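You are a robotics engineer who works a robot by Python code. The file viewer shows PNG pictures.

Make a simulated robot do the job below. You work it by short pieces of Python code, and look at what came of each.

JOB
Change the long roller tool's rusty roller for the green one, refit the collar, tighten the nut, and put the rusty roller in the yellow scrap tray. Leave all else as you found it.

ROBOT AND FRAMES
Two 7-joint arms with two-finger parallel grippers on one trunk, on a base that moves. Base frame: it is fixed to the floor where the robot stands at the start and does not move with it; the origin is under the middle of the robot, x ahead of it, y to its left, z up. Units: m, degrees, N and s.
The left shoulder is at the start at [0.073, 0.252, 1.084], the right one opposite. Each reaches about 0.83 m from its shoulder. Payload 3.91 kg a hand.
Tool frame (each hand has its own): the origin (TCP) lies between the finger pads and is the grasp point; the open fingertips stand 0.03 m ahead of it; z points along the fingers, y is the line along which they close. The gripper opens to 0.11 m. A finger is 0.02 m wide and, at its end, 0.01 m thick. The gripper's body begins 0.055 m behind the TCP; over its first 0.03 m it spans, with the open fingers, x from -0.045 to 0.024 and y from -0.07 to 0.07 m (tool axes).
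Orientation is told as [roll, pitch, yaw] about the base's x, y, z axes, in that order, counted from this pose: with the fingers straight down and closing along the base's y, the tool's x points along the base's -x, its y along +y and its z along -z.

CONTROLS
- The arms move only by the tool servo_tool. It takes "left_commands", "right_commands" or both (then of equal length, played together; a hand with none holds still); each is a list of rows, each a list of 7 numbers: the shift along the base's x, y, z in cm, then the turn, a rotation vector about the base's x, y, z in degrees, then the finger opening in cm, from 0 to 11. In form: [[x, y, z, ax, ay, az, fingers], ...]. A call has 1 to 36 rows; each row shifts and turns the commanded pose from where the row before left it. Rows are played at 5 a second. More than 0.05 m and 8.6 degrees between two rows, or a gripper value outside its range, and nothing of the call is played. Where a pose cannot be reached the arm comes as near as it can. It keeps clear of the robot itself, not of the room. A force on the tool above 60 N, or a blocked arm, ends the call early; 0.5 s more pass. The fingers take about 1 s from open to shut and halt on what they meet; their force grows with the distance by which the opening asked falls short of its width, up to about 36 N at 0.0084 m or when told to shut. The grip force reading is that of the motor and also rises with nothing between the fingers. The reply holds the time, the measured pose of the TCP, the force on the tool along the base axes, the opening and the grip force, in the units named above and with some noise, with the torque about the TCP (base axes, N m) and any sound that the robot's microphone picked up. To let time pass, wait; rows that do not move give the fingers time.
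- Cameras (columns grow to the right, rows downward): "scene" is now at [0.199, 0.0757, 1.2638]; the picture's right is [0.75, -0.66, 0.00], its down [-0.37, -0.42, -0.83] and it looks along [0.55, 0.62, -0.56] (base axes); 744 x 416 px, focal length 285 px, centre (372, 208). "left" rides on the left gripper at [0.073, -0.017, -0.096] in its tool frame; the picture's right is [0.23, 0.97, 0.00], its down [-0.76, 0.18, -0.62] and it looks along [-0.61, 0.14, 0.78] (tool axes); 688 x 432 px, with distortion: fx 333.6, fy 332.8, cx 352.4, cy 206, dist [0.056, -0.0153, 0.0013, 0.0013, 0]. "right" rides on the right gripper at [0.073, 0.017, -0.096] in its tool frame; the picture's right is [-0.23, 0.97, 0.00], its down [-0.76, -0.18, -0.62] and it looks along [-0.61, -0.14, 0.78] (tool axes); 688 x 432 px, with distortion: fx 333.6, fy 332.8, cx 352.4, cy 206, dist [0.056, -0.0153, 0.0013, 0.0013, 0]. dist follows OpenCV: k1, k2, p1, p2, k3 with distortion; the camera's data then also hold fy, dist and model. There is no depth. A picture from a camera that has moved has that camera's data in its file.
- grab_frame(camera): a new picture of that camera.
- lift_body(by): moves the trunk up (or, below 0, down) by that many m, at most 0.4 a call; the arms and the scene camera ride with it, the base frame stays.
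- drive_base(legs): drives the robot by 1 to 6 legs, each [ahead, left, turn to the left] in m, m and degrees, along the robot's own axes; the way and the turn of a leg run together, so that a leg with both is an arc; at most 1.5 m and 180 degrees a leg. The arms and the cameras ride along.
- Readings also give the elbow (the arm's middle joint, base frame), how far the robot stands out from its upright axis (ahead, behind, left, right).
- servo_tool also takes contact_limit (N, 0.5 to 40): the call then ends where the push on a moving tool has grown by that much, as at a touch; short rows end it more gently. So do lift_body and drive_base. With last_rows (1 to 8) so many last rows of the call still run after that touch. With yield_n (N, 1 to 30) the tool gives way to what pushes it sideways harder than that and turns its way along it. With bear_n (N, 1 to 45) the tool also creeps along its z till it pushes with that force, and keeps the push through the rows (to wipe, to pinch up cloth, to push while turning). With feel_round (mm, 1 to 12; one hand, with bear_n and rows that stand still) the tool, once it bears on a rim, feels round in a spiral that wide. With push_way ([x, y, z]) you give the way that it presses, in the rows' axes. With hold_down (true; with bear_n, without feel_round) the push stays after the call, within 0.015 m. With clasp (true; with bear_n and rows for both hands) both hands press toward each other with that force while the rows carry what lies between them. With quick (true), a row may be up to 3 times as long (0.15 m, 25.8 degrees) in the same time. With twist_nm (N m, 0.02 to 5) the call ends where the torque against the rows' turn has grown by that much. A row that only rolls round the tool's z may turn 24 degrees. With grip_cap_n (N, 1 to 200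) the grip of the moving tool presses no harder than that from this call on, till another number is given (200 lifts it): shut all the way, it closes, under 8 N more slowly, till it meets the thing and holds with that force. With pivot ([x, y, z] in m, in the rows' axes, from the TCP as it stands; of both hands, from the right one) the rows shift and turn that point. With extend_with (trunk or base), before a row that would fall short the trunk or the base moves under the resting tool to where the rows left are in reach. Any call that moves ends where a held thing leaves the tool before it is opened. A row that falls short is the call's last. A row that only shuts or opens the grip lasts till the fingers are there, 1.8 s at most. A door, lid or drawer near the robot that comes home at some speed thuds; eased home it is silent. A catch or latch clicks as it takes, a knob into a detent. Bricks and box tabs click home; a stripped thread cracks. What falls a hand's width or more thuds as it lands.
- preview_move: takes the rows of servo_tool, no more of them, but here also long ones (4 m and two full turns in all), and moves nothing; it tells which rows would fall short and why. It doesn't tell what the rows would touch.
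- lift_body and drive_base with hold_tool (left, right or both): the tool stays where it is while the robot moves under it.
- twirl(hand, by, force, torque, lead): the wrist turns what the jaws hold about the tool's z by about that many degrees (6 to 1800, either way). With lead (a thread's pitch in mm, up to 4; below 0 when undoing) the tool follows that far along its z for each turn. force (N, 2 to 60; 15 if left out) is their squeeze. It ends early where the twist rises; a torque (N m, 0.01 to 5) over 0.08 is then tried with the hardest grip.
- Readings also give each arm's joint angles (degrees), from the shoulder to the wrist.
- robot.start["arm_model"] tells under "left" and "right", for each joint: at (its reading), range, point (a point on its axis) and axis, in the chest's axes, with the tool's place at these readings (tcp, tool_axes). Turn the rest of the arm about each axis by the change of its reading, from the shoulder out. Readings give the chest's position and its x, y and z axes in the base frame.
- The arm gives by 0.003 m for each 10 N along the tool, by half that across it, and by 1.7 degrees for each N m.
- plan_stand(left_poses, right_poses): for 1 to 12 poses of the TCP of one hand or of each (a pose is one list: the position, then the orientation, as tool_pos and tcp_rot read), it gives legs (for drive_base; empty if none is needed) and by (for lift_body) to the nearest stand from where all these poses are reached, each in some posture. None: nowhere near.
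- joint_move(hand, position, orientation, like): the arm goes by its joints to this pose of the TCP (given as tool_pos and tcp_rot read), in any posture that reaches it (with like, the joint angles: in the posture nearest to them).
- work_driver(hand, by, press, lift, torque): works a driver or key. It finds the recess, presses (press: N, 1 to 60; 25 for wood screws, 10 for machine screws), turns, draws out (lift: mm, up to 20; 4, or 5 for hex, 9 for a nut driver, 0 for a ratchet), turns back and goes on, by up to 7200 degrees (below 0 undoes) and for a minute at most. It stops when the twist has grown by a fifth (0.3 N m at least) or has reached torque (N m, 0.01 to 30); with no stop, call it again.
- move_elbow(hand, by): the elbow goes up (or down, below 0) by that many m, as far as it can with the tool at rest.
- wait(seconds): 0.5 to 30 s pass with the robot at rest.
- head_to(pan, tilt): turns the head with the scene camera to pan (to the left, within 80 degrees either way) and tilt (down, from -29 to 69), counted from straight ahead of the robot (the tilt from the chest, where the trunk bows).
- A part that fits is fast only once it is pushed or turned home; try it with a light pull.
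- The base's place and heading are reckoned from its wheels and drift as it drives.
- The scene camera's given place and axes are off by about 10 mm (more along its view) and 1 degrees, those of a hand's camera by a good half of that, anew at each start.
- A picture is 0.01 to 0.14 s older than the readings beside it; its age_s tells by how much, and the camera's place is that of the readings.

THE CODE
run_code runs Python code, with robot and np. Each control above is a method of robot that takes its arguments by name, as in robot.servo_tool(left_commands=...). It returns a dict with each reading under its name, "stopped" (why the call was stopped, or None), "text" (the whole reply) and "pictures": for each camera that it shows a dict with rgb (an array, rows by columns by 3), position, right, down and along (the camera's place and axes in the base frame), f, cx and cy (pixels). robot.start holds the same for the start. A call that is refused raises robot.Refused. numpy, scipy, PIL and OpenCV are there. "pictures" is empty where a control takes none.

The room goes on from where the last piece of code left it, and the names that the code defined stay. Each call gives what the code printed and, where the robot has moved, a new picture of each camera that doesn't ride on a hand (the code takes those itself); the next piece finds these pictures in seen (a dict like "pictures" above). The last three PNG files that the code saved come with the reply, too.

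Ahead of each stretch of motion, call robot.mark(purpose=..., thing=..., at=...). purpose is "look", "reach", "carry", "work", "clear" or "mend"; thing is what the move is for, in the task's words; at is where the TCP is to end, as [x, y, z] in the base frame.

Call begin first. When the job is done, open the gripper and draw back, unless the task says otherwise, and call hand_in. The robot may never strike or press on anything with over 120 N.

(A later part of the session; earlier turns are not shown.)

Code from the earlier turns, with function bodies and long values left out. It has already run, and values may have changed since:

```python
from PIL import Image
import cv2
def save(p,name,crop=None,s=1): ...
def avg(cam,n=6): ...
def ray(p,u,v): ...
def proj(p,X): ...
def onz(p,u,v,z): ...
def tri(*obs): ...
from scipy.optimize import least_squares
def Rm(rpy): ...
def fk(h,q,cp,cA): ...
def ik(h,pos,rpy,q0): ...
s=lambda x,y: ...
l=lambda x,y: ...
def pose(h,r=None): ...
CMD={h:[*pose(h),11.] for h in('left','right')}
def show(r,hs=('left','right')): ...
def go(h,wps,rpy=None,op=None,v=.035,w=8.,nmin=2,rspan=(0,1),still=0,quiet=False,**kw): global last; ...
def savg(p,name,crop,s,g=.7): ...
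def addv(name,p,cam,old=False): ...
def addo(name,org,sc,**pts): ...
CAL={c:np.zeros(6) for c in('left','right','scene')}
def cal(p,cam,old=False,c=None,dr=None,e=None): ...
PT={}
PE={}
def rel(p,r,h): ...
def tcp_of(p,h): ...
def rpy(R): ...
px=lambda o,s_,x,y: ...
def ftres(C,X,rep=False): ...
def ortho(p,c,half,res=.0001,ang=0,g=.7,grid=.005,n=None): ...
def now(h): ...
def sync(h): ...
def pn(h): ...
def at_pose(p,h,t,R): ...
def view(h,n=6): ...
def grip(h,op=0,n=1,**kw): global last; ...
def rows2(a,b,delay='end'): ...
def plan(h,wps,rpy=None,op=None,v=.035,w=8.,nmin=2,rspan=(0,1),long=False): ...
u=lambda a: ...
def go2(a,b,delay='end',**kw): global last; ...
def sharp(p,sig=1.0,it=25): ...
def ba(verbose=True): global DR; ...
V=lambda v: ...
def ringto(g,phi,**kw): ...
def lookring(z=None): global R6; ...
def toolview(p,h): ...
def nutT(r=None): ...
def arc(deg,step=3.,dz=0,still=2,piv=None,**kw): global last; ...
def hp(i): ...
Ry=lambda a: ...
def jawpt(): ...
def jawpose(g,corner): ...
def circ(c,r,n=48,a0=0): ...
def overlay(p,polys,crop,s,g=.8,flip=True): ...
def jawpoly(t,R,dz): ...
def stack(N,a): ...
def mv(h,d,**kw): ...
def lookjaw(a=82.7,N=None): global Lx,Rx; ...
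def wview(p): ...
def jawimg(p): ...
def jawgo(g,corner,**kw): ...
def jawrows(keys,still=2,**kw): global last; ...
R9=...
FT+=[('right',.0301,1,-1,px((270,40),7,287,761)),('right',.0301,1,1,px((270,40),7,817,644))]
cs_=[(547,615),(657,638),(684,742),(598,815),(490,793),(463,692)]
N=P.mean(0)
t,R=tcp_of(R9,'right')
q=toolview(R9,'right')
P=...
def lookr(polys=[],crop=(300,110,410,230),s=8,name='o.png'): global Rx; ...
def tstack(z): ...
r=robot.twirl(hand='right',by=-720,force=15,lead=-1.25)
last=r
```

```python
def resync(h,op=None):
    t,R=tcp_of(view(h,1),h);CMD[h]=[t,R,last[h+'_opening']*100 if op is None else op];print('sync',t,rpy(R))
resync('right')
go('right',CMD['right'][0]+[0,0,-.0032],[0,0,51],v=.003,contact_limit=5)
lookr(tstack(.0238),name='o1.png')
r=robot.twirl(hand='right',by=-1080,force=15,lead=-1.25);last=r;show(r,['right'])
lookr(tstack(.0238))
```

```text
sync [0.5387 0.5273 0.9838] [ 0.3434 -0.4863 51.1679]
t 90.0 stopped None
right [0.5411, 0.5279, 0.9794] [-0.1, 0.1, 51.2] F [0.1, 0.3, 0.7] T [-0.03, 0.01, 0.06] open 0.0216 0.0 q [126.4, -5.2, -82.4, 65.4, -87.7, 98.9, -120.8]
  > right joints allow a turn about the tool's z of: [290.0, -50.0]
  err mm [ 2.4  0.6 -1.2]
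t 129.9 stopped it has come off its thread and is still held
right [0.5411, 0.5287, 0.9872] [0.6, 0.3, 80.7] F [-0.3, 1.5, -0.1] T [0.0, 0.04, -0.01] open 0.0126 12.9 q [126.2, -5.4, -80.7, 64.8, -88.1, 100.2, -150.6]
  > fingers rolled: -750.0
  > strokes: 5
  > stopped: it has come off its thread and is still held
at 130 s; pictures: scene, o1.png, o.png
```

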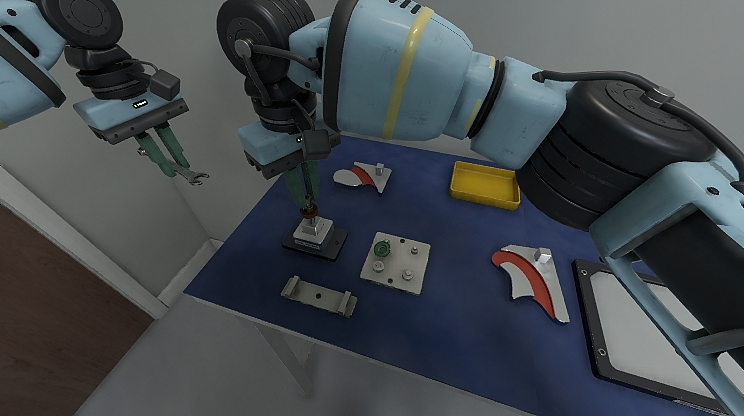

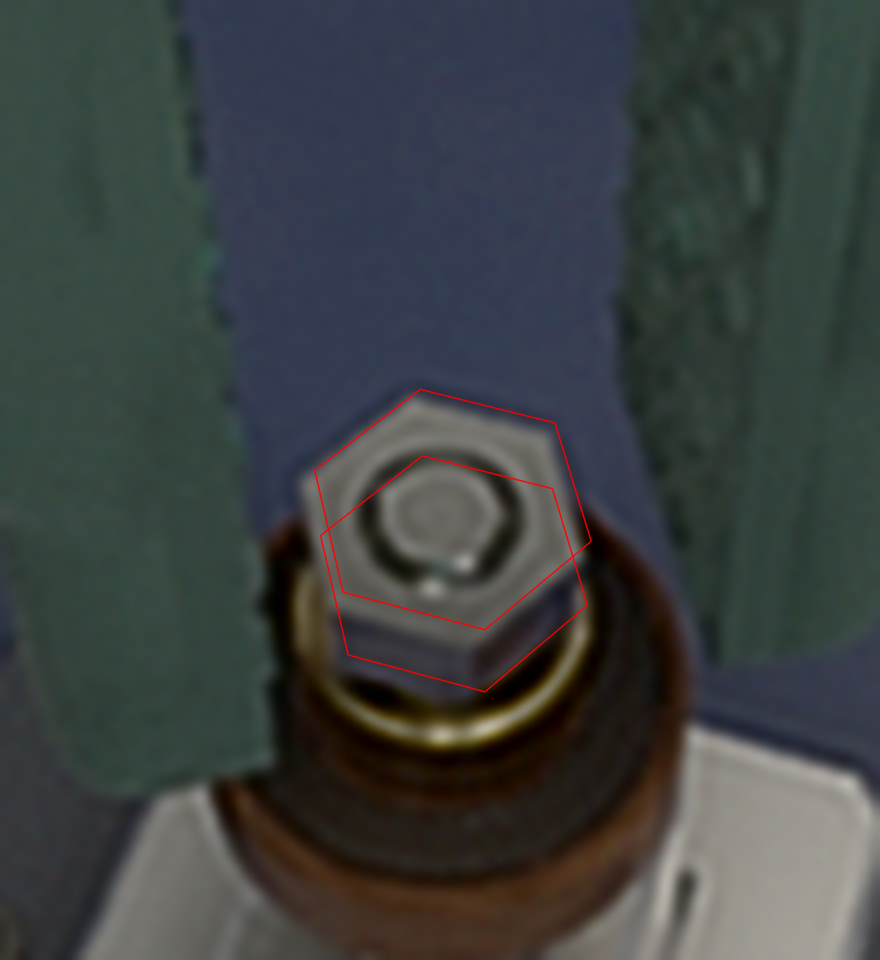

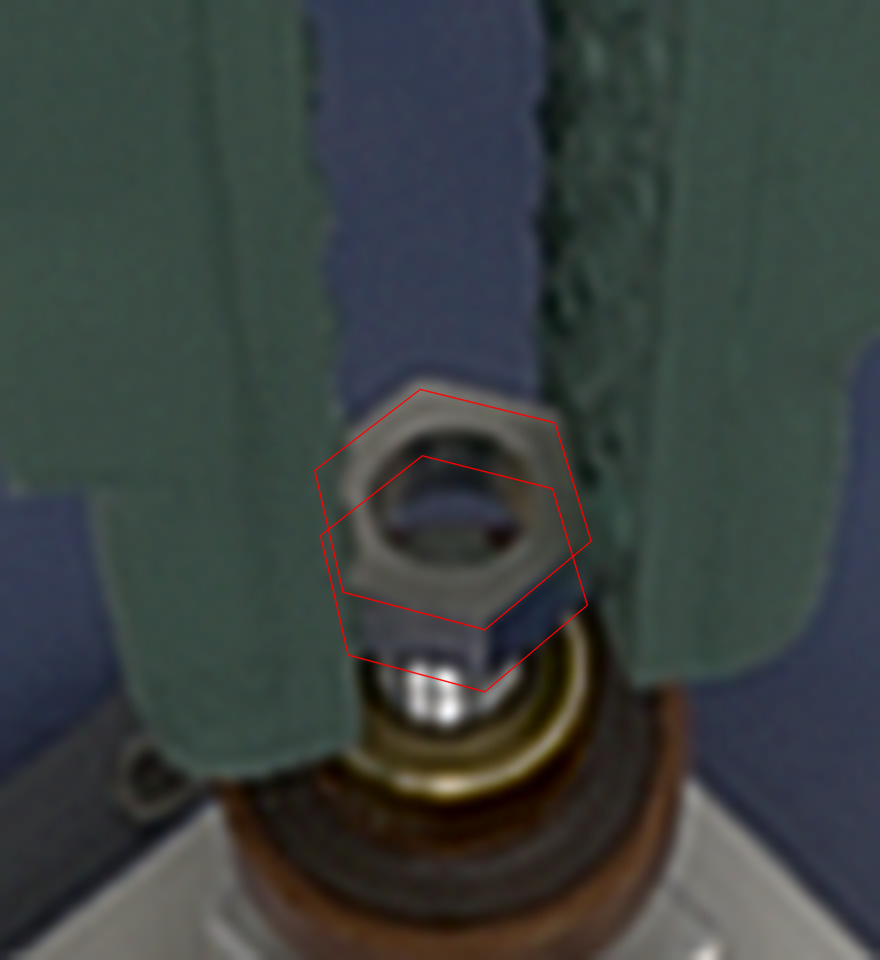

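```python
resync('right',0);RN=Rx;NUTOFF=[CMD['right'][0].copy(),CMD['right'][1].copy()]
p=CMD['right'][0];pc=PT['pegC']
robot.mark(purpose='carry',thing='nut',at=[pc[0],pc[1],.902])
go('right',[p+[0,0,.022],[.59,.43,.99],[pc[0],pc[1],.95],[pc[0],pc[1],.925]],[0,0,60],v=.025,still=1)
lookr(tstack(.023),crop=(280,60,430,230),s=6);R10=Rx;savg(R10,'r.png',None,2,.7)
```

```text
sync [0.5408 0.5284 0.9872] [ 0.619   0.3679 80.7127]
t 132.5 stopped None
right [0.6159, 0.3758, 0.9259] [0.0, 0.0, 60.2] F [0.5, -0.5, 0.0] T [0.01, -0.02, 0.0] open 0.0126 12.4 q [121.3, 26.0, -85.4, 102.3, -88.6, 94.5, -124.7]
  > right joints allow a turn about the tool's z of: [300.0, -40.0]
  err mm [-0.3  0.3  0.9]
at 133 s; pictures: scene, o.png, r.png
```

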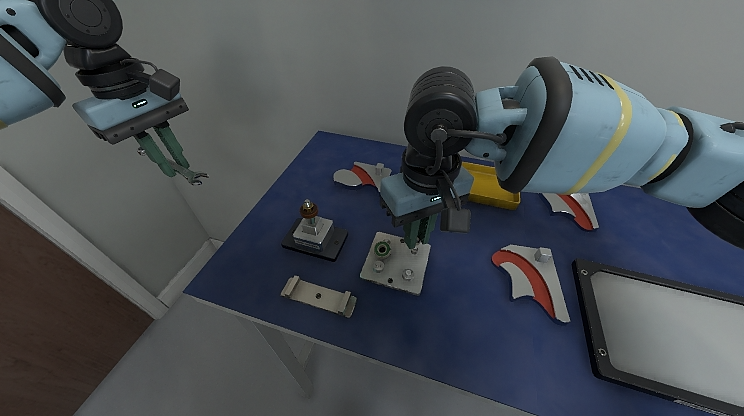

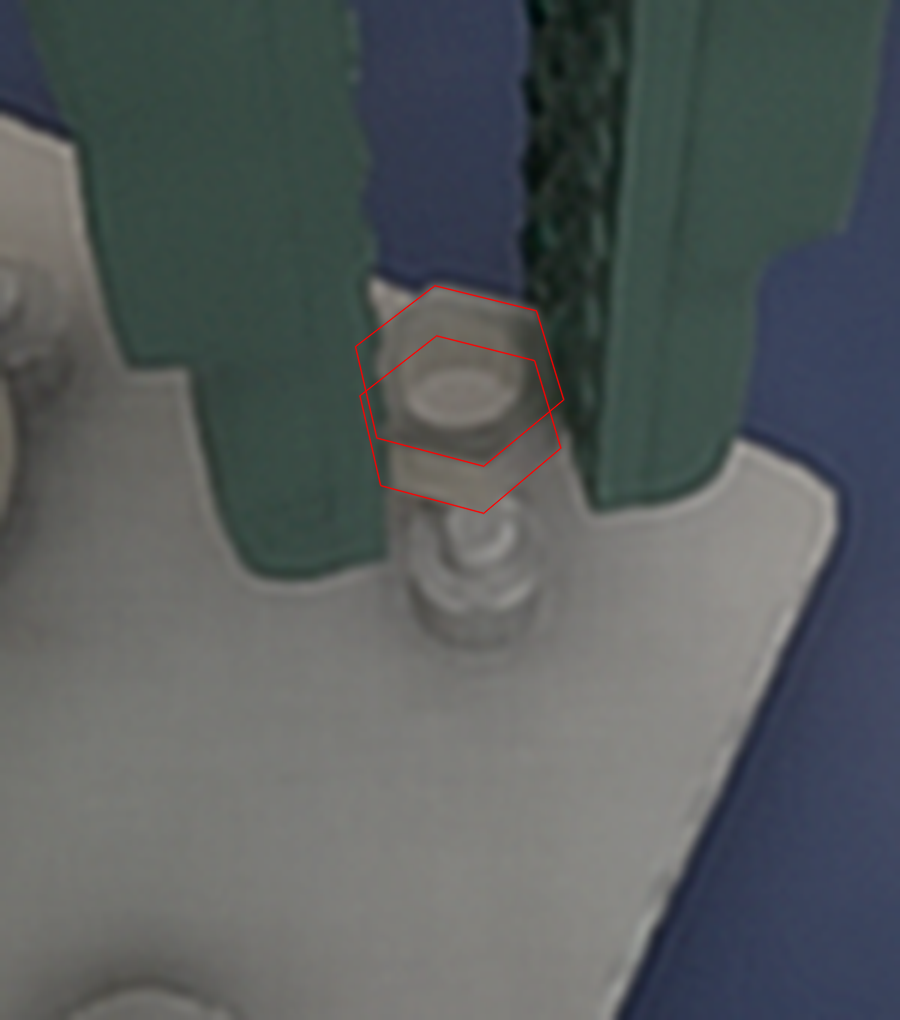

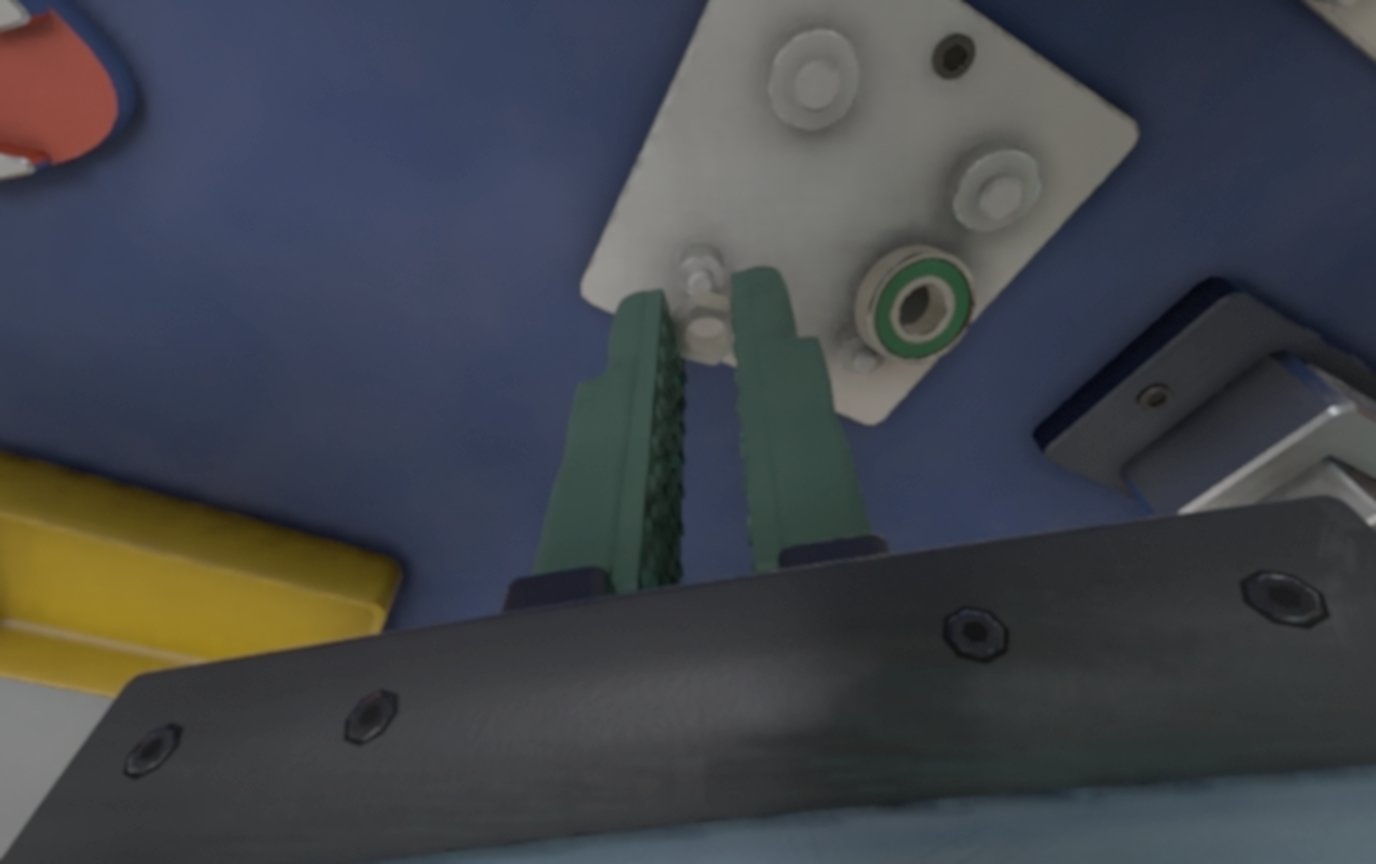

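```python
savg(sharp(R10,1.1,20),'r.png',(330,5,600,215),5,.9)
```

```text
at 133 s; pictures: r.png
```

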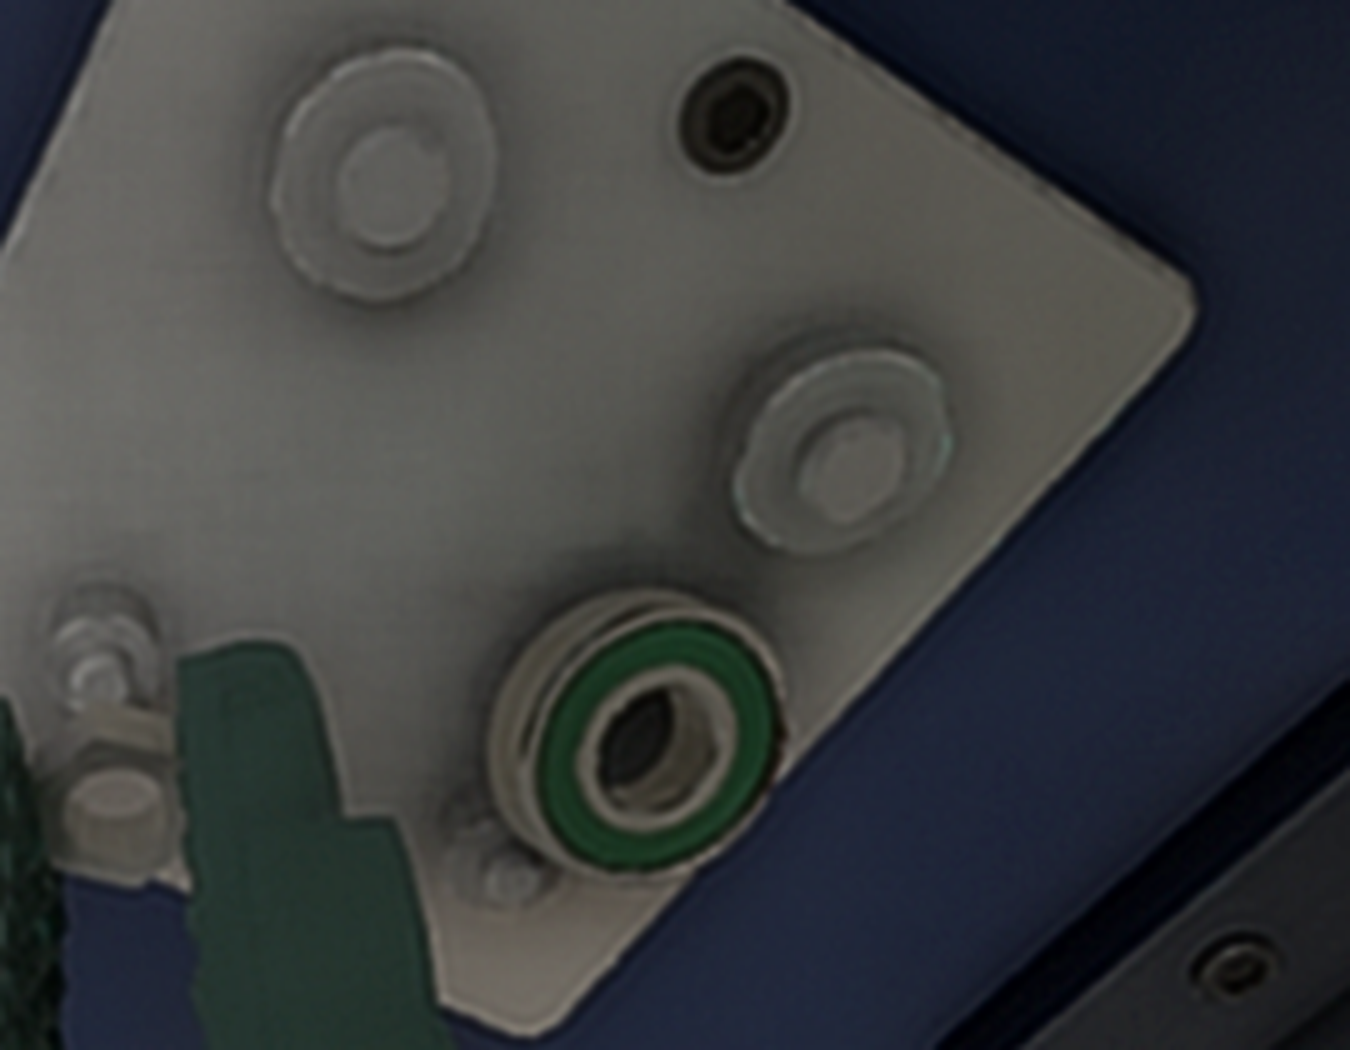

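```python
addv('R10',R10,'right');addo('R10',(330,5),5,hole1=(734,116),pegA=(392,187),pegB=(854,470),pegC=(100,688),pegD=(510,883),green=(657,745),bscrew=(1238,970))
ba()
t,R=tcp_of(cal(R10,'right',c=np.zeros(6),e=PE['R10']),'right');print('pegC in tool',R.T@(PT['pegC']-t),PT['pegC']-t)
Image.fromarray(np.hstack([ortho(sharp(V('R10'),1.1,20),PT[k],.012,.00006,grid=.002,g=.8) for k in('pegC','pegA','pegB')])).save('o.png')
# green seal outline -> tilt
def green_edges(p,c,rad):
    im=p['rgb'].astype(np.float32);u0,v0=proj(p,c)[0];x0,y0=max(0,int(u0-rad)),max(0,int(v0-rad));sub=im[y0:int(v0+rad),x0:int(u0+rad)]
    g=sub[...,1]-sub[...,0];g=cv2.resize(g,None,fx=4,fy=4,interpolation=cv2.INTER_CUBIC);b=cv2.resize(sub[...,1]-sub[...,2],None,fx=4,fy=4)
    m=((g>.45*np.percentile(g,97))&(b>0)).astype(np.uint8);cs,_=cv2.findContours(m,cv2.RETR_EXTERNAL,cv2.CHAIN_APPROX_NONE)
    cs=[(c_[:,0]+.5)/4-.5+[x0,y0] for c_ in cs if len(c_)>60];return min(cs,key=lambda c_:np.linalg.norm(c_.mean(0)-[u0,v0]))[::6]
E={v:green_edges(V(v),PT['green'],rad) for v,rad in(('R10',36),('R9',36),('R2',24),('R1',18),('L0',16))}
RAYS={v:[ray(V(v),*e) for e in E[v]] for v in E}
def gres(x):
    n=np.array([x[3],x[4],1]);n/=np.linalg.norm(n);o=[]
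    for i,v in enumerate(E):
        for a,d in RAYS[v]: P=a+d*((x[:3]-a)@n)/(d@n);o.append(np.linalg.norm(P-x[:3])-x[5+i])
    return np.array(o)*1000
s_=least_squares(gres,[*PT['green'],0,0]+[.011]*len(E),x_scale=[.001]*3+[.1]*2+[.001]*len(E),loss='soft_l1',f_scale=.2);GC=s_.x[:3];GN=np.array([*s_.x[3:5],1]);GN/=np.linalg.norm(GN)
print(s_.x,np.std(s_.fun),GN,np.degrees(np.arccos(GN[2])),np.degrees(np.arctan2(GN[1],GN[0])))
```

```text
L0 rms 0.32 [ 0.   0.2 -0.4 -1.9  0.2 -0.1] {}
S0 rms 0.18 [ 0.1 -0.  -0.   0.4  0.5  0.2] {}
S1 rms 0.25 [-0.1  0.  -0.1 -0.3 -0.5 -0. ] {}
R1 rms 0.39 [ 0.1 -0.1  0.2 -0.7  0.5 -1.8] {}
R2 rms 0.29 [ 0.3  0.2 -0.3 -0.3  0.1  1.8] {}
L1 rms 0.2 [-0.3 -0.4 -0.3  0.9 -0.2 -1.1] {}
L2 rms 0.28 [-0.1  0.1  0.1 -0.2  0.   0.1] {}
L3 rms 0.18 [-0.1  0.1  0.2 -0.3 -0.2 -0.3] {}
R5 rms 0.18 [-0.3  0.1  0.6 -1.  -0.4  0.2] {}
L5 rms 0.15 [ 0.3  0.2  0.  -0.5  0.6  0.5] {}
S2 rms 0.15 [-0.   0.   0.1 -0.  -0.2 -0.3] {}
R8 rms 0.25 [-0.1 -0.1 -0.6  1.  -0.4  1. ] {}
R9 rms 0.12 [-0.1 -0.2 -0.1  0.5  0.1 -0.7] {}
R10 rms 0.23 [ 0.7 -0.5  0.2  1.2  1.2  0.1] {}
left [ -0.7  -2.9  -8.9 -12.3  -2.7  -6.6] [0.5 0.9 1.  3.5 3.  2. ]
right [-1.  -0.4  1.7 -3.2  7.2  2.4] [0.4 0.8 1.  2.8 2.4 1.6]
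scene [ -3.5  -1.6 -14.6   3.6  -5.6  -4.3] [2.8 2.9 1.7 5.7 5.6 3.5]
drift [-0.0014 -0.0017 -0.0094]
bscrew [0.5518 0.489  0.8718] [0.3 0.5 1.3]
bscrew2 [0.5261 0.5652 0.8704] [0.5 0.5 1.6]
cs [0.4659 0.4489 0.864 ] [0.7 0.9 1.7]
green [0.582  0.4165 0.8786] [0.3 0.4 1.3]
hole1 [0.5483 0.377  0.868 ] [0.3 0.4 1.3]
hole2 [0.6237 0.4033 0.8679] [0.7 0.5 1.5]
n13 [0.4785 0.4074 0.8794] [0.4 0.4 1.3]
nut [0.5389 0.5274 0.9543] [0.4 0.6 1.3]
pc1 [0.493  0.4181 0.8743] [0.4 0.5 1.4]
pc2 [0.4621 0.4074 0.8742] [0.4 0.4 1.4]
pegA [0.5712 0.3593 0.8789] [0.4 0.4 1.4]
pegB [0.5556 0.4048 0.8779] [0.3 0.5 1.3]
pegC [0.6166 0.3754 0.8782] [0.4 0.4 1.3]
pegD [0.6015 0.4207 0.8778] [0.4 0.5 1.3]
ring [0.4406 0.5208 0.8803] [0.4 0.6 1.3]
sq1 [0.5318 0.5108 0.913 ] [0.4 0.6 1.3]
sq2 [0.554  0.52   0.9122] [0.4 1.  1.5]
txtE [0.469  0.4382 0.8799] [0.5 0.7 1.6]
txtG [0.4567 0.4735 0.8802] [0.5 0.8 1.6]
pegC in tool [-0.0006 -0.0015  0.0473] [ 0.0015 -0.0002 -0.0473]
[ 0.5822  0.4169  0.8789 -0.3453 -0.0509  0.0119  0.0118  0.0123  0.012   0.012 ] 0.5171803595355297 [-0.326  -0.048   0.9441] 19.24252123381947 -171.6205468319033
at 133 s; pictures: o.png
```

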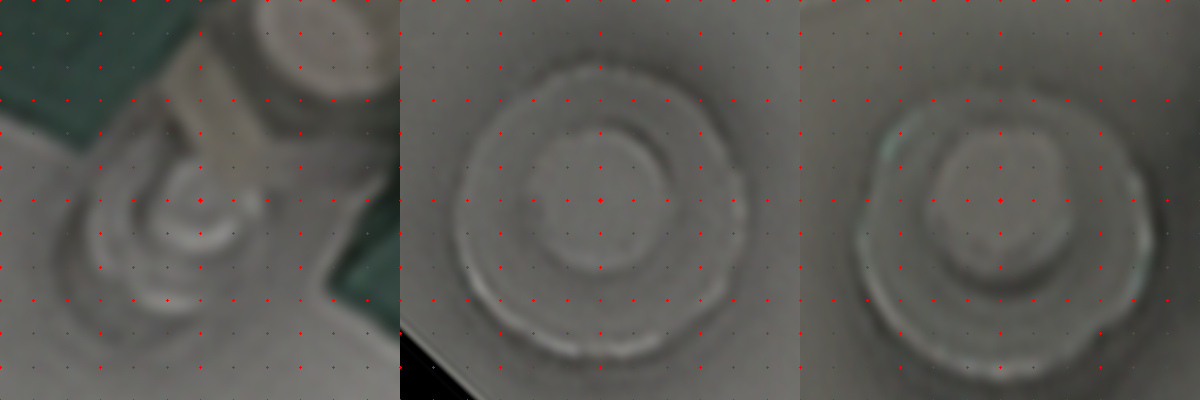

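```python
p=CMD['right'][0]
go('right',[p+[.0016,0,-.010],p+[.0016,0,-.0228]],v=.005,contact_limit=3)
lookr(tstack(.023))
```

```text
t 134.2 stopped None
right [0.6169, 0.375, 0.9041] [0.1, -0.1, 60.2] F [0.2, 0.4, 2.4] T [-0.02, -0.02, 0.0] open 0.0126 12.8 q [119.3, 26.3, -86.6, 102.4, -90.8, 92.8, -125.0]
  > right joints allow a turn about the tool's z of: [290.0, -40.0]
  err mm [-0.9 -0.5  1.9]
at 134 s; pictures: scene, o.png
```

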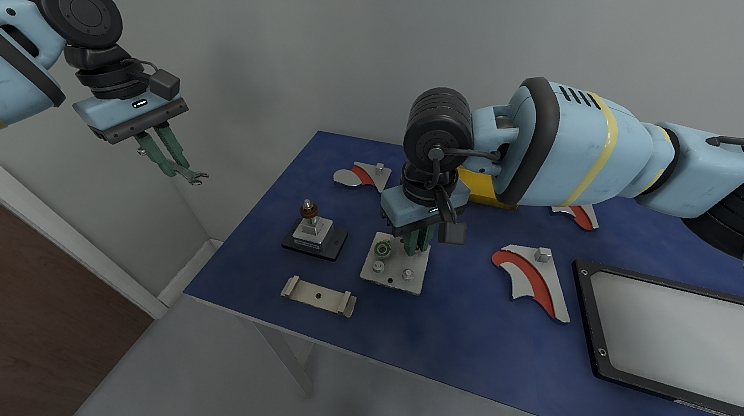

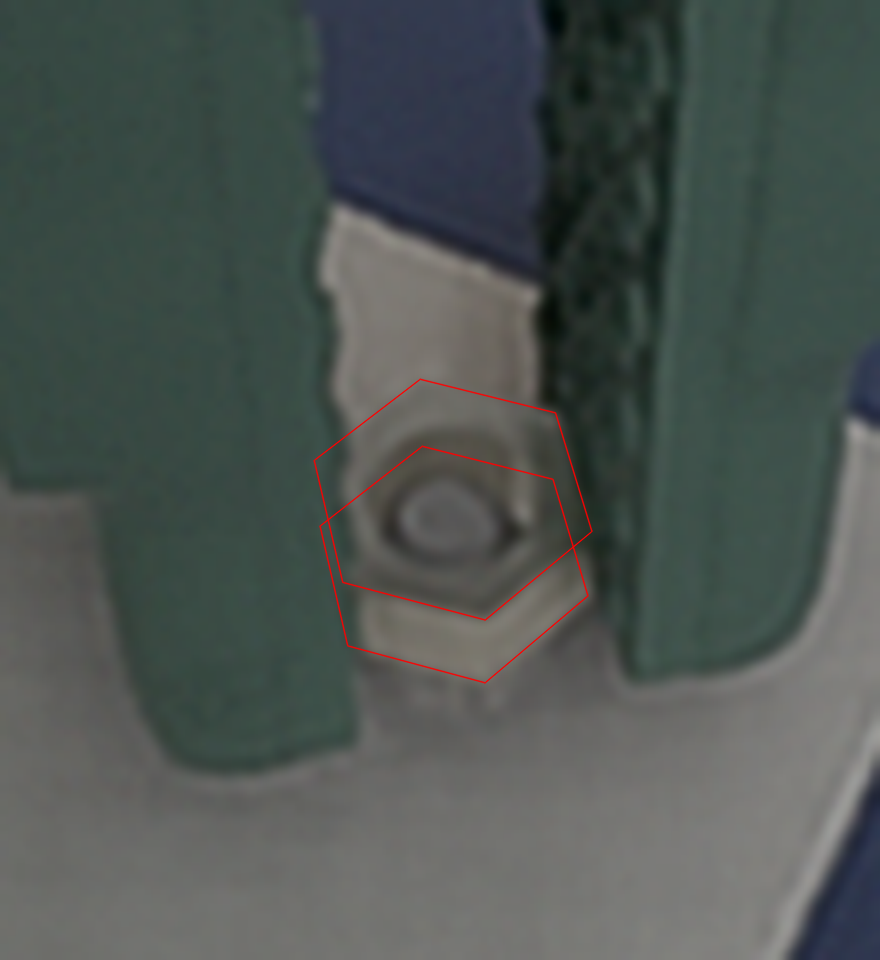

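```python
CMD['right'][0]=CMD['right'][0]+[-.0005,0,.001];NUTPEG=np.array([.617,.3752,.904])
robot.mark(purpose='clear',thing='nut',at=[.617,.375,.93])
grip('right',2.7)
AX=np.array([.5392,.5275])
robot.mark(purpose='reach',thing='collar',at=[*AX,.9705])
p=CMD['right'][0]
go('right',[p+[0,0,.035],[.58,.45,1.005],[*AX,1.008],[*AX,.99]],[0,0,60],v=.028,still=1)
def tcol(z,r=.008,h=.008,c=(0,0)): return [(circ([*c,z],r),(255,0,0)),(circ([*c,z+h],r),(255,0,0))]
z=last['right_tool_pos'][2]-.9485
lookr(tcol(z)+[(circ([0,0,z+.008],.0135),(255,255,0)),(circ([0,0,z-.009],.003),(0,255,0))],crop=(300,100,410,220));R11=Rx
```

```text
t 134.7 stopped None
right [0.6172, 0.375, 0.9036] [0.0, -0.1, 60.2] F [0.2, -0.4, -0.2] T [0.04, -0.03, -0.01] open 0.0268 0.0 q [119.2, 26.3, -86.7, 102.4, -90.9, 92.8, -124.9]
  > left_mean force: [0.22, -0.1, -0.43]
  > right_mean force: [0.16, -0.32, 0.51]
  > right joints allow a turn about the tool's z of: [290.0, -40.0]
t 137.6 stopped None
right [0.5375, 0.5273, 0.9887] [0.0, -0.1, 60.2] F [-0.1, 0.2, -0.1] T [0.03, -0.01, -0.01] open 0.0268 0.2 q [128.4, -5.0, -83.6, 65.8, -85.4, 98.3, -129.5]
  > right joints allow a turn about the tool's z of: [300.0, -40.0]
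  err mm [-1.7 -0.2 -1.3]
at 138 s; pictures: scene, o.png
```

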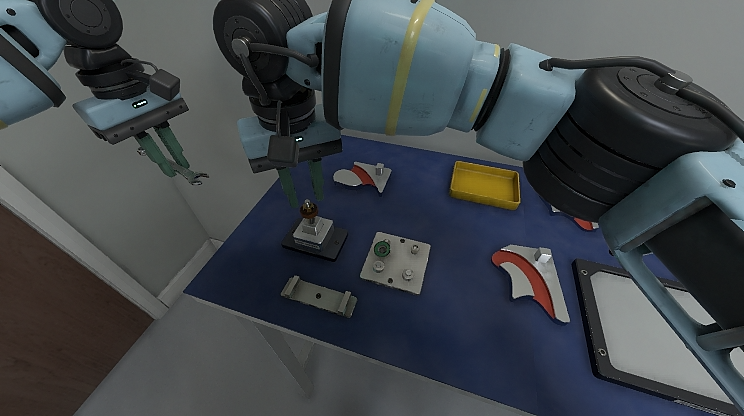

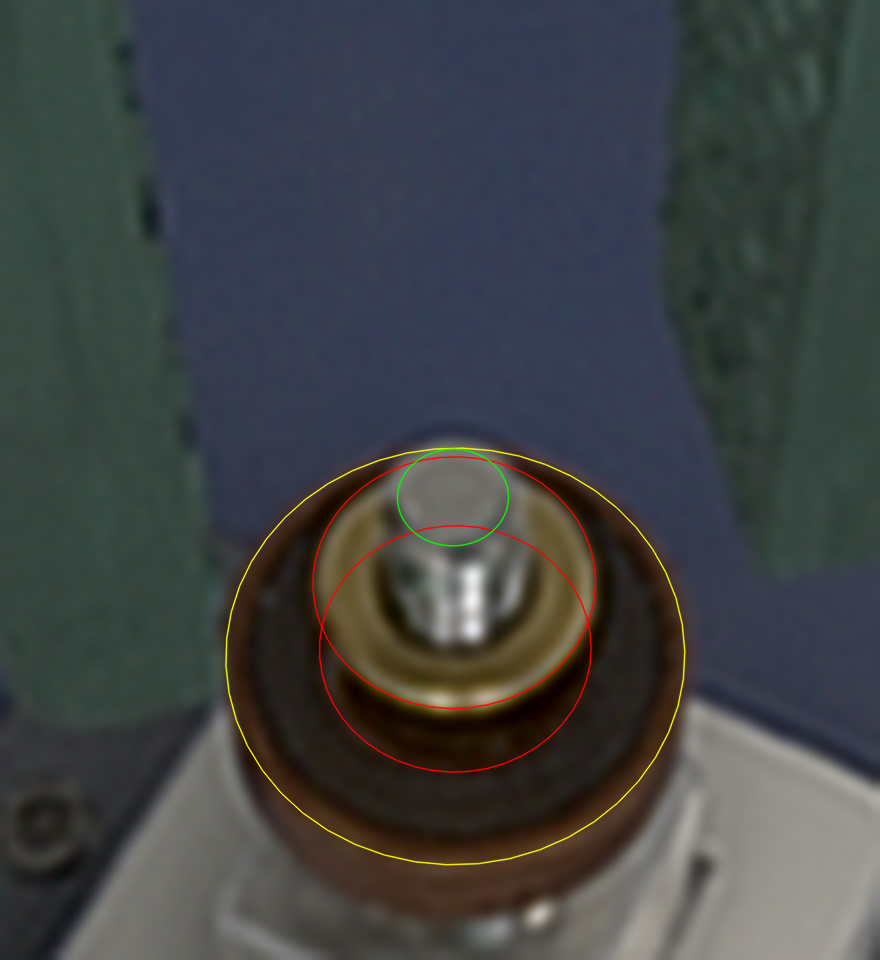

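```python
mv('right',[0,0,-.018],v=.006,contact_limit=4)
grip('right',0,grip_cap_n=15)
lookr(tcol(.0222),name='o1.png');COLG=[CMD['right'][0].copy(),pose('right')[0]];RC0=Rx
robot.mark(purpose='carry',thing='collar',at=[.5556,.4048,.904])
mv('right',[0,0,.027],v=.006,contact_limit=4)
lookr(tcol(.0222),crop=(300,90,410,210));RC1=Rx
```

```text
t 138.9 stopped None
right [0.5394, 0.5261, 0.9716] [0.0, -0.1, 60.2] F [-0.5, -0.1, 0.8] T [0.01, 0.0, 0.0] open 0.0268 0.0 q [126.8, -4.6, -84.6, 66.8, -86.5, 96.8, -129.1]
  > right joints allow a turn about the tool's z of: [300.0, -40.0]
  err mm [ 0.2 -1.4 -0.4]
t 139.9 stopped None
right [0.5395, 0.5263, 0.9715] [0.0, -0.1, 60.2] F [0.3, -0.6, -0.1] T [0.0, 0.0, 0.0] open 0.0146 13.3 q [126.8, -4.6, -84.6, 66.7, -86.5, 96.8, -129.1]
  > left_mean force: [-0.06, 0.1, -0.56]
  > right_mean force: [-0.16, -0.06, 0.02]
  > right joints allow a turn about the tool's z of: [300.0, -40.0]
t 141.6 stopped None
right [0.5407, 0.5272, 0.9985] [0.1, -0.1, 60.2] F [0.2, 0.3, -0.1] T [0.0, -0.01, 0.0] open 0.0145 13.5 q [129.2, -5.2, -83.0, 65.1, -85.0, 99.1, -129.8]
  > right joints allow a turn about the tool's z of: [300.0, -40.0]
  err mm [ 1.5 -0.3 -0.5]
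at 142 s; pictures: scene, o1.png, o.png
```

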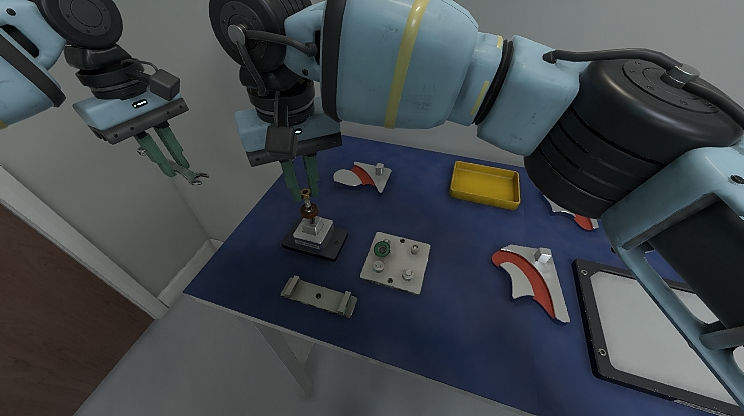

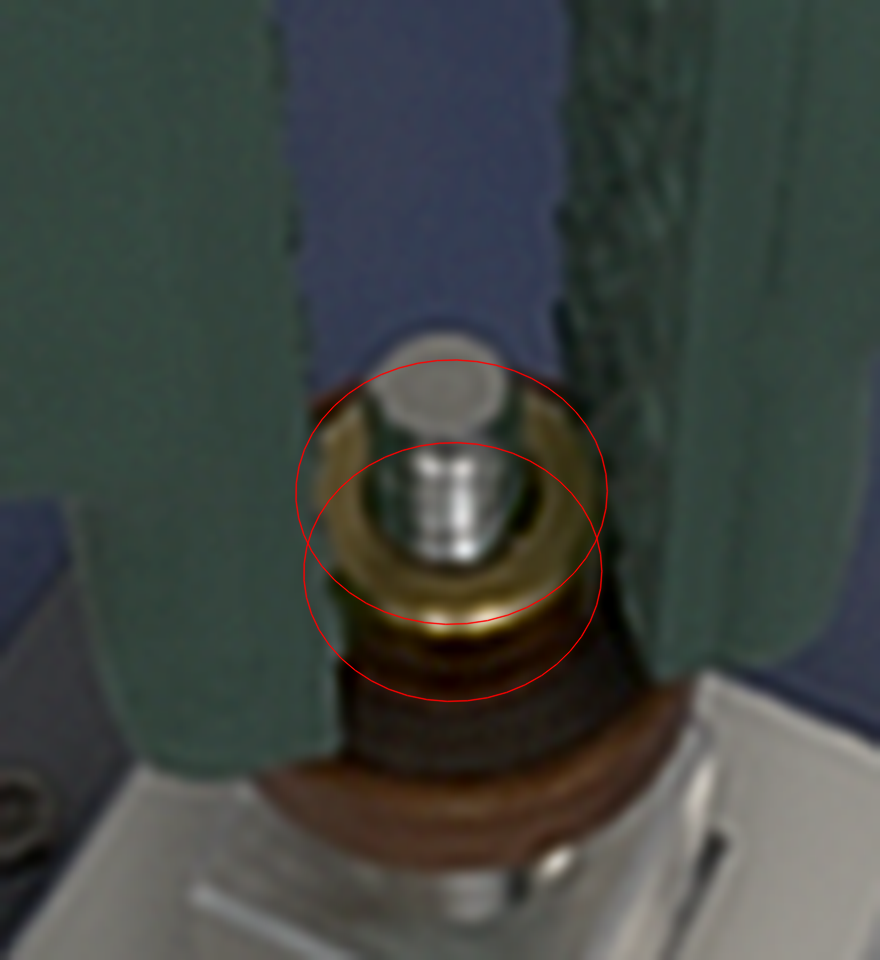

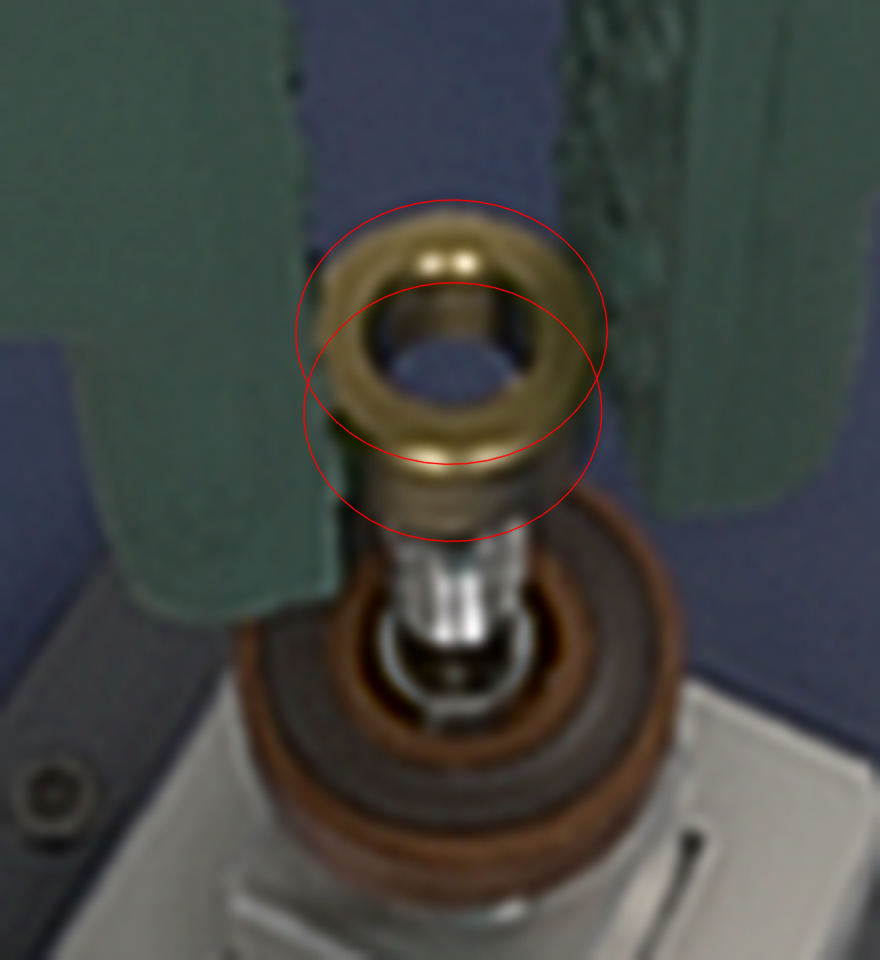

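```python
robot.mark(purpose='carry',thing='collar',at=[.635,.475,.893])
p=CMD['right'][0]
go('right',[p+[.004,-.002,.005],[.63,.478,.99],[.635,.475,.94],[.635,.475,.903]],v=.025)
mv('right',[0,0,-.014],v=.0022,contact_limit=2.5)
lookr(tcol(.0222))
```

```text
t 144.1 stopped None
right [0.6336, 0.4736, 0.9019] [0.1, -0.1, 60.2] F [-0.2, -1.0, 0.5] T [0.0, 0.0, 0.0] open 0.0145 13.2 q [120.9, 10.1, -88.6, 74.8, -90.4, 91.2, -136.3]
  > right joints allow a turn about the tool's z of: [310.0, -30.0]
  err mm [-1.4 -1.4 -1.1]
t 146.3 stopped stopped in row 9 (right hand): the force on the tool changed by as much as was asked; the commanded pose now lies on the row's line, as far along as the tool got
right [0.6346, 0.4737, 0.8913] [0.0, -0.1, 60.2] F [0.3, 0.5, 0.8] T [0.02, 0.01, 0.02] open 0.0145 13.6 q [119.9, 10.2, -89.2, 74.9, -91.1, 90.3, -136.2]
  > right joints allow a turn about the tool's z of: [310.0, -30.0]
  > stopped in row 9 (right hand): the force on the tool changed by as much as was asked; the commanded pose now lies on the row's line, as far along as the tool got
  err mm [-0.4 -1.3  2.3]
at 146 s; pictures: scene, o.png
```

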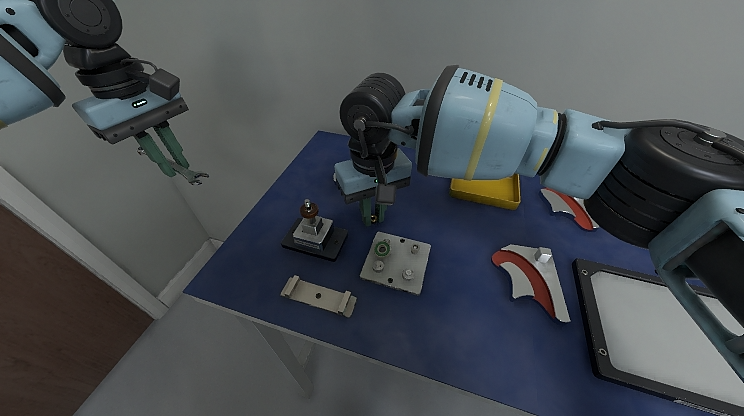

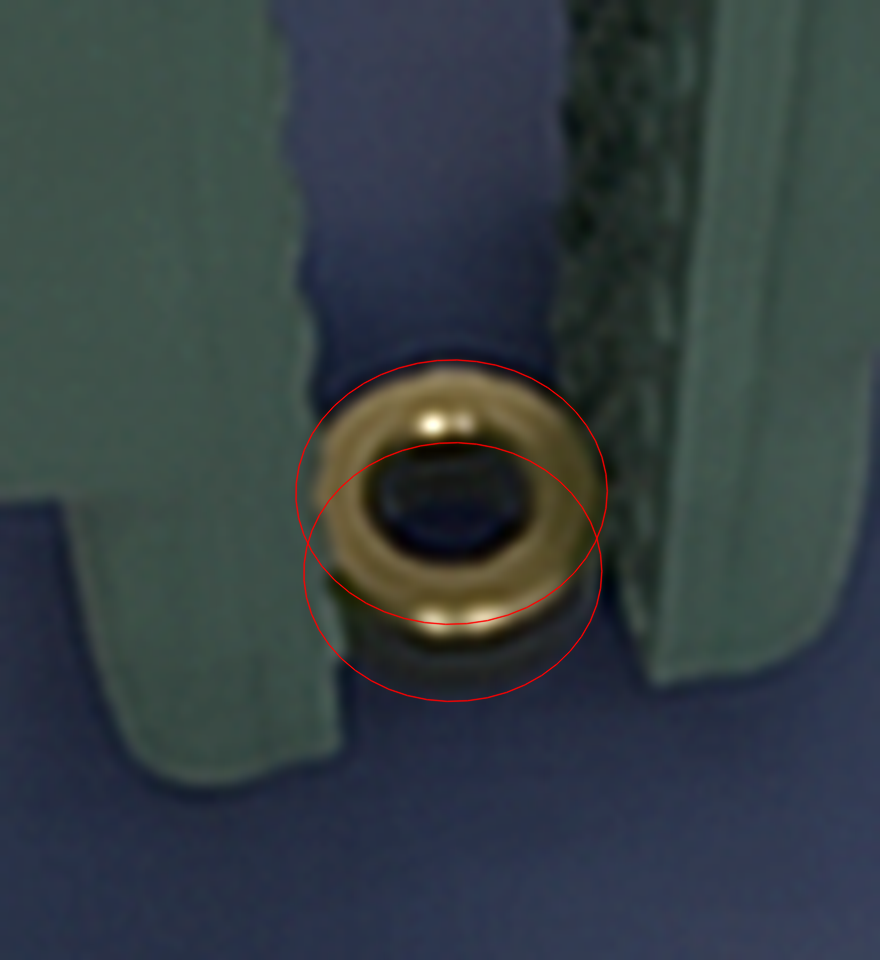

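```python
robot.mark(purpose='clear',thing='collar',at=[.6345,.474,.92])
grip('right',2.8);resync('right',2.8);COLT=CMD['right'][0].copy()
lookr(tcol(.0222),name='o1.png',s=5)
AX=np.array([.5392,.5268])
robot.mark(purpose='reach',thing='rusty roller',at=[*AX,.962])
p=CMD['right'][0]
go('right',[p+[0,0,.06],[.60,.495,1.005],[*AX,1.005],[*AX,.98]],op=4.0,v=.028,still=1)
z=last['right_tool_pos'][2]-.941
lookr(tcol(z,.0135)+[(circ([0,0,z-.0168],.0034),(0,255,0))],crop=(300,100,410,220));R12=Rx
```

```text
t 147.0 stopped None
right [0.636, 0.4738, 0.8907] [0.0, -0.1, 60.2] F [0.3, -0.7, -1.1] T [-0.01, -0.01, 0.05] open 0.0279 0.0 q [119.9, 10.2, -89.2, 74.8, -91.1, 90.3, -136.3]
  > left_mean force: [-0.11, -0.11, -0.45]
  > right_mean force: [-0.04, -0.14, -0.13]
  > right joints allow a turn about the tool's z of: [310.0, -30.0]
sync [0.6359 0.4741 0.8906] [ 0.035  -0.0579 60.1918]
t 149.4 stopped None
right [0.5363, 0.5262, 0.9804] [0.0, -0.2, 60.2] F [0.6, 0.5, -0.9] T [0.0, -0.01, -0.01] open 0.0398 0.0 q [127.8, -4.6, -84.3, 67.1, -85.6, 97.2, -128.6]
  > right joints allow a turn about the tool's z of: [300.0, -40.0]
  err mm [-2.9 -0.6  0.4]
at 149 s; pictures: scene, o1.png, o.png
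```

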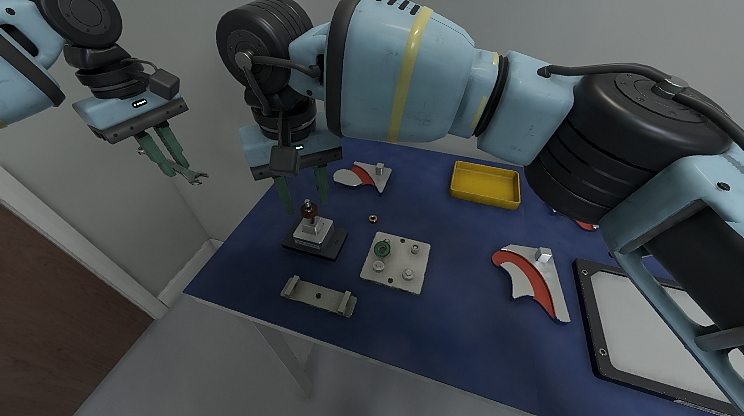

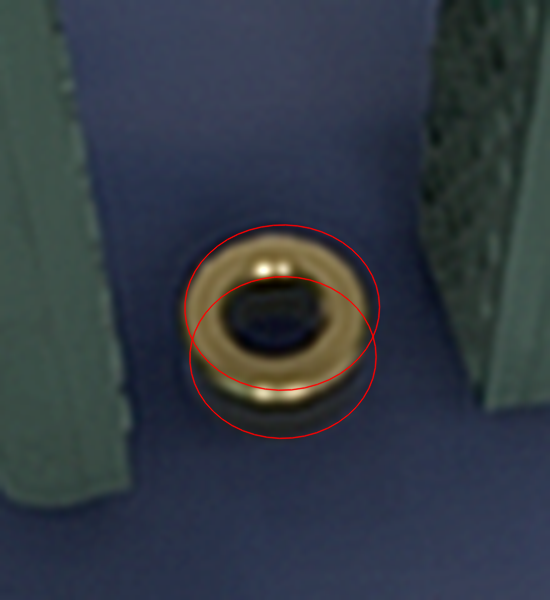

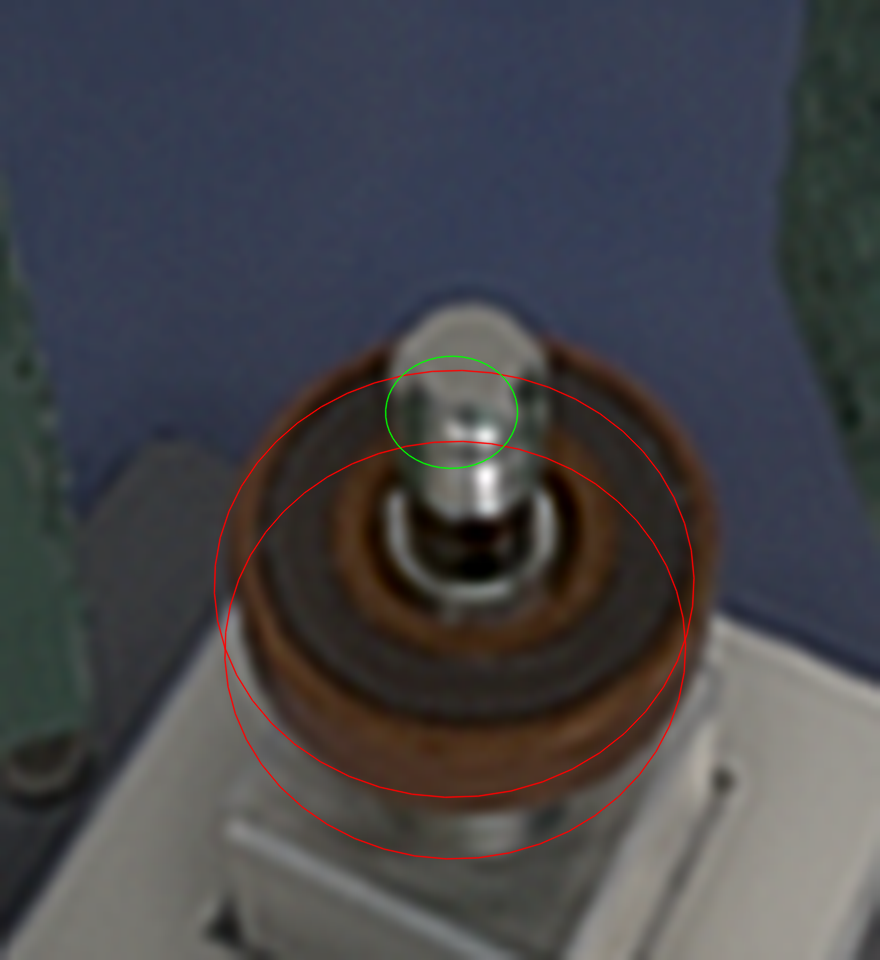

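```python
def off(x,y,z,crop=(300,110,410,230),s=8):
    P=onz(toolview(Rx,'right'),crop[2]-x/s-.5,crop[3]-y/s-.5,z);t,R=tcp_of(Rx,'right');w=R@P
    print('tool',(P*1000).round(1),'world off',(w*1000).round(1),'abs',t+w);return w
off(474,533,.0394,(300,100,410,220))
mv('right',[.0018,.0013,-.018],v=.006,contact_limit=4)
z=last['right_tool_pos'][2]-.941
lookr(tcol(z,.0135)+[(circ([0,0,z-.0168],.0034),(0,255,0))])
```

```text
tool [-2.1 -1.7 39.4] world off [  2.5   1.2 -39.4] abs [0.539  0.5274 0.941 ]
t 150.7 stopped None
right [0.5397, 0.5268, 0.9623] [0.1, -0.2, 60.1] F [-0.8, -0.9, 0.2] T [-0.03, 0.01, 0.0] open 0.0398 0.0 q [126.3, -4.5, -85.3, 66.9, -86.7, 95.8, -129.1]
  > right joints allow a turn about the tool's z of: [300.0, -40.0]
  err mm [-1.3 -1.3  0.3]
at 151 s; pictures: scene, o.png
```

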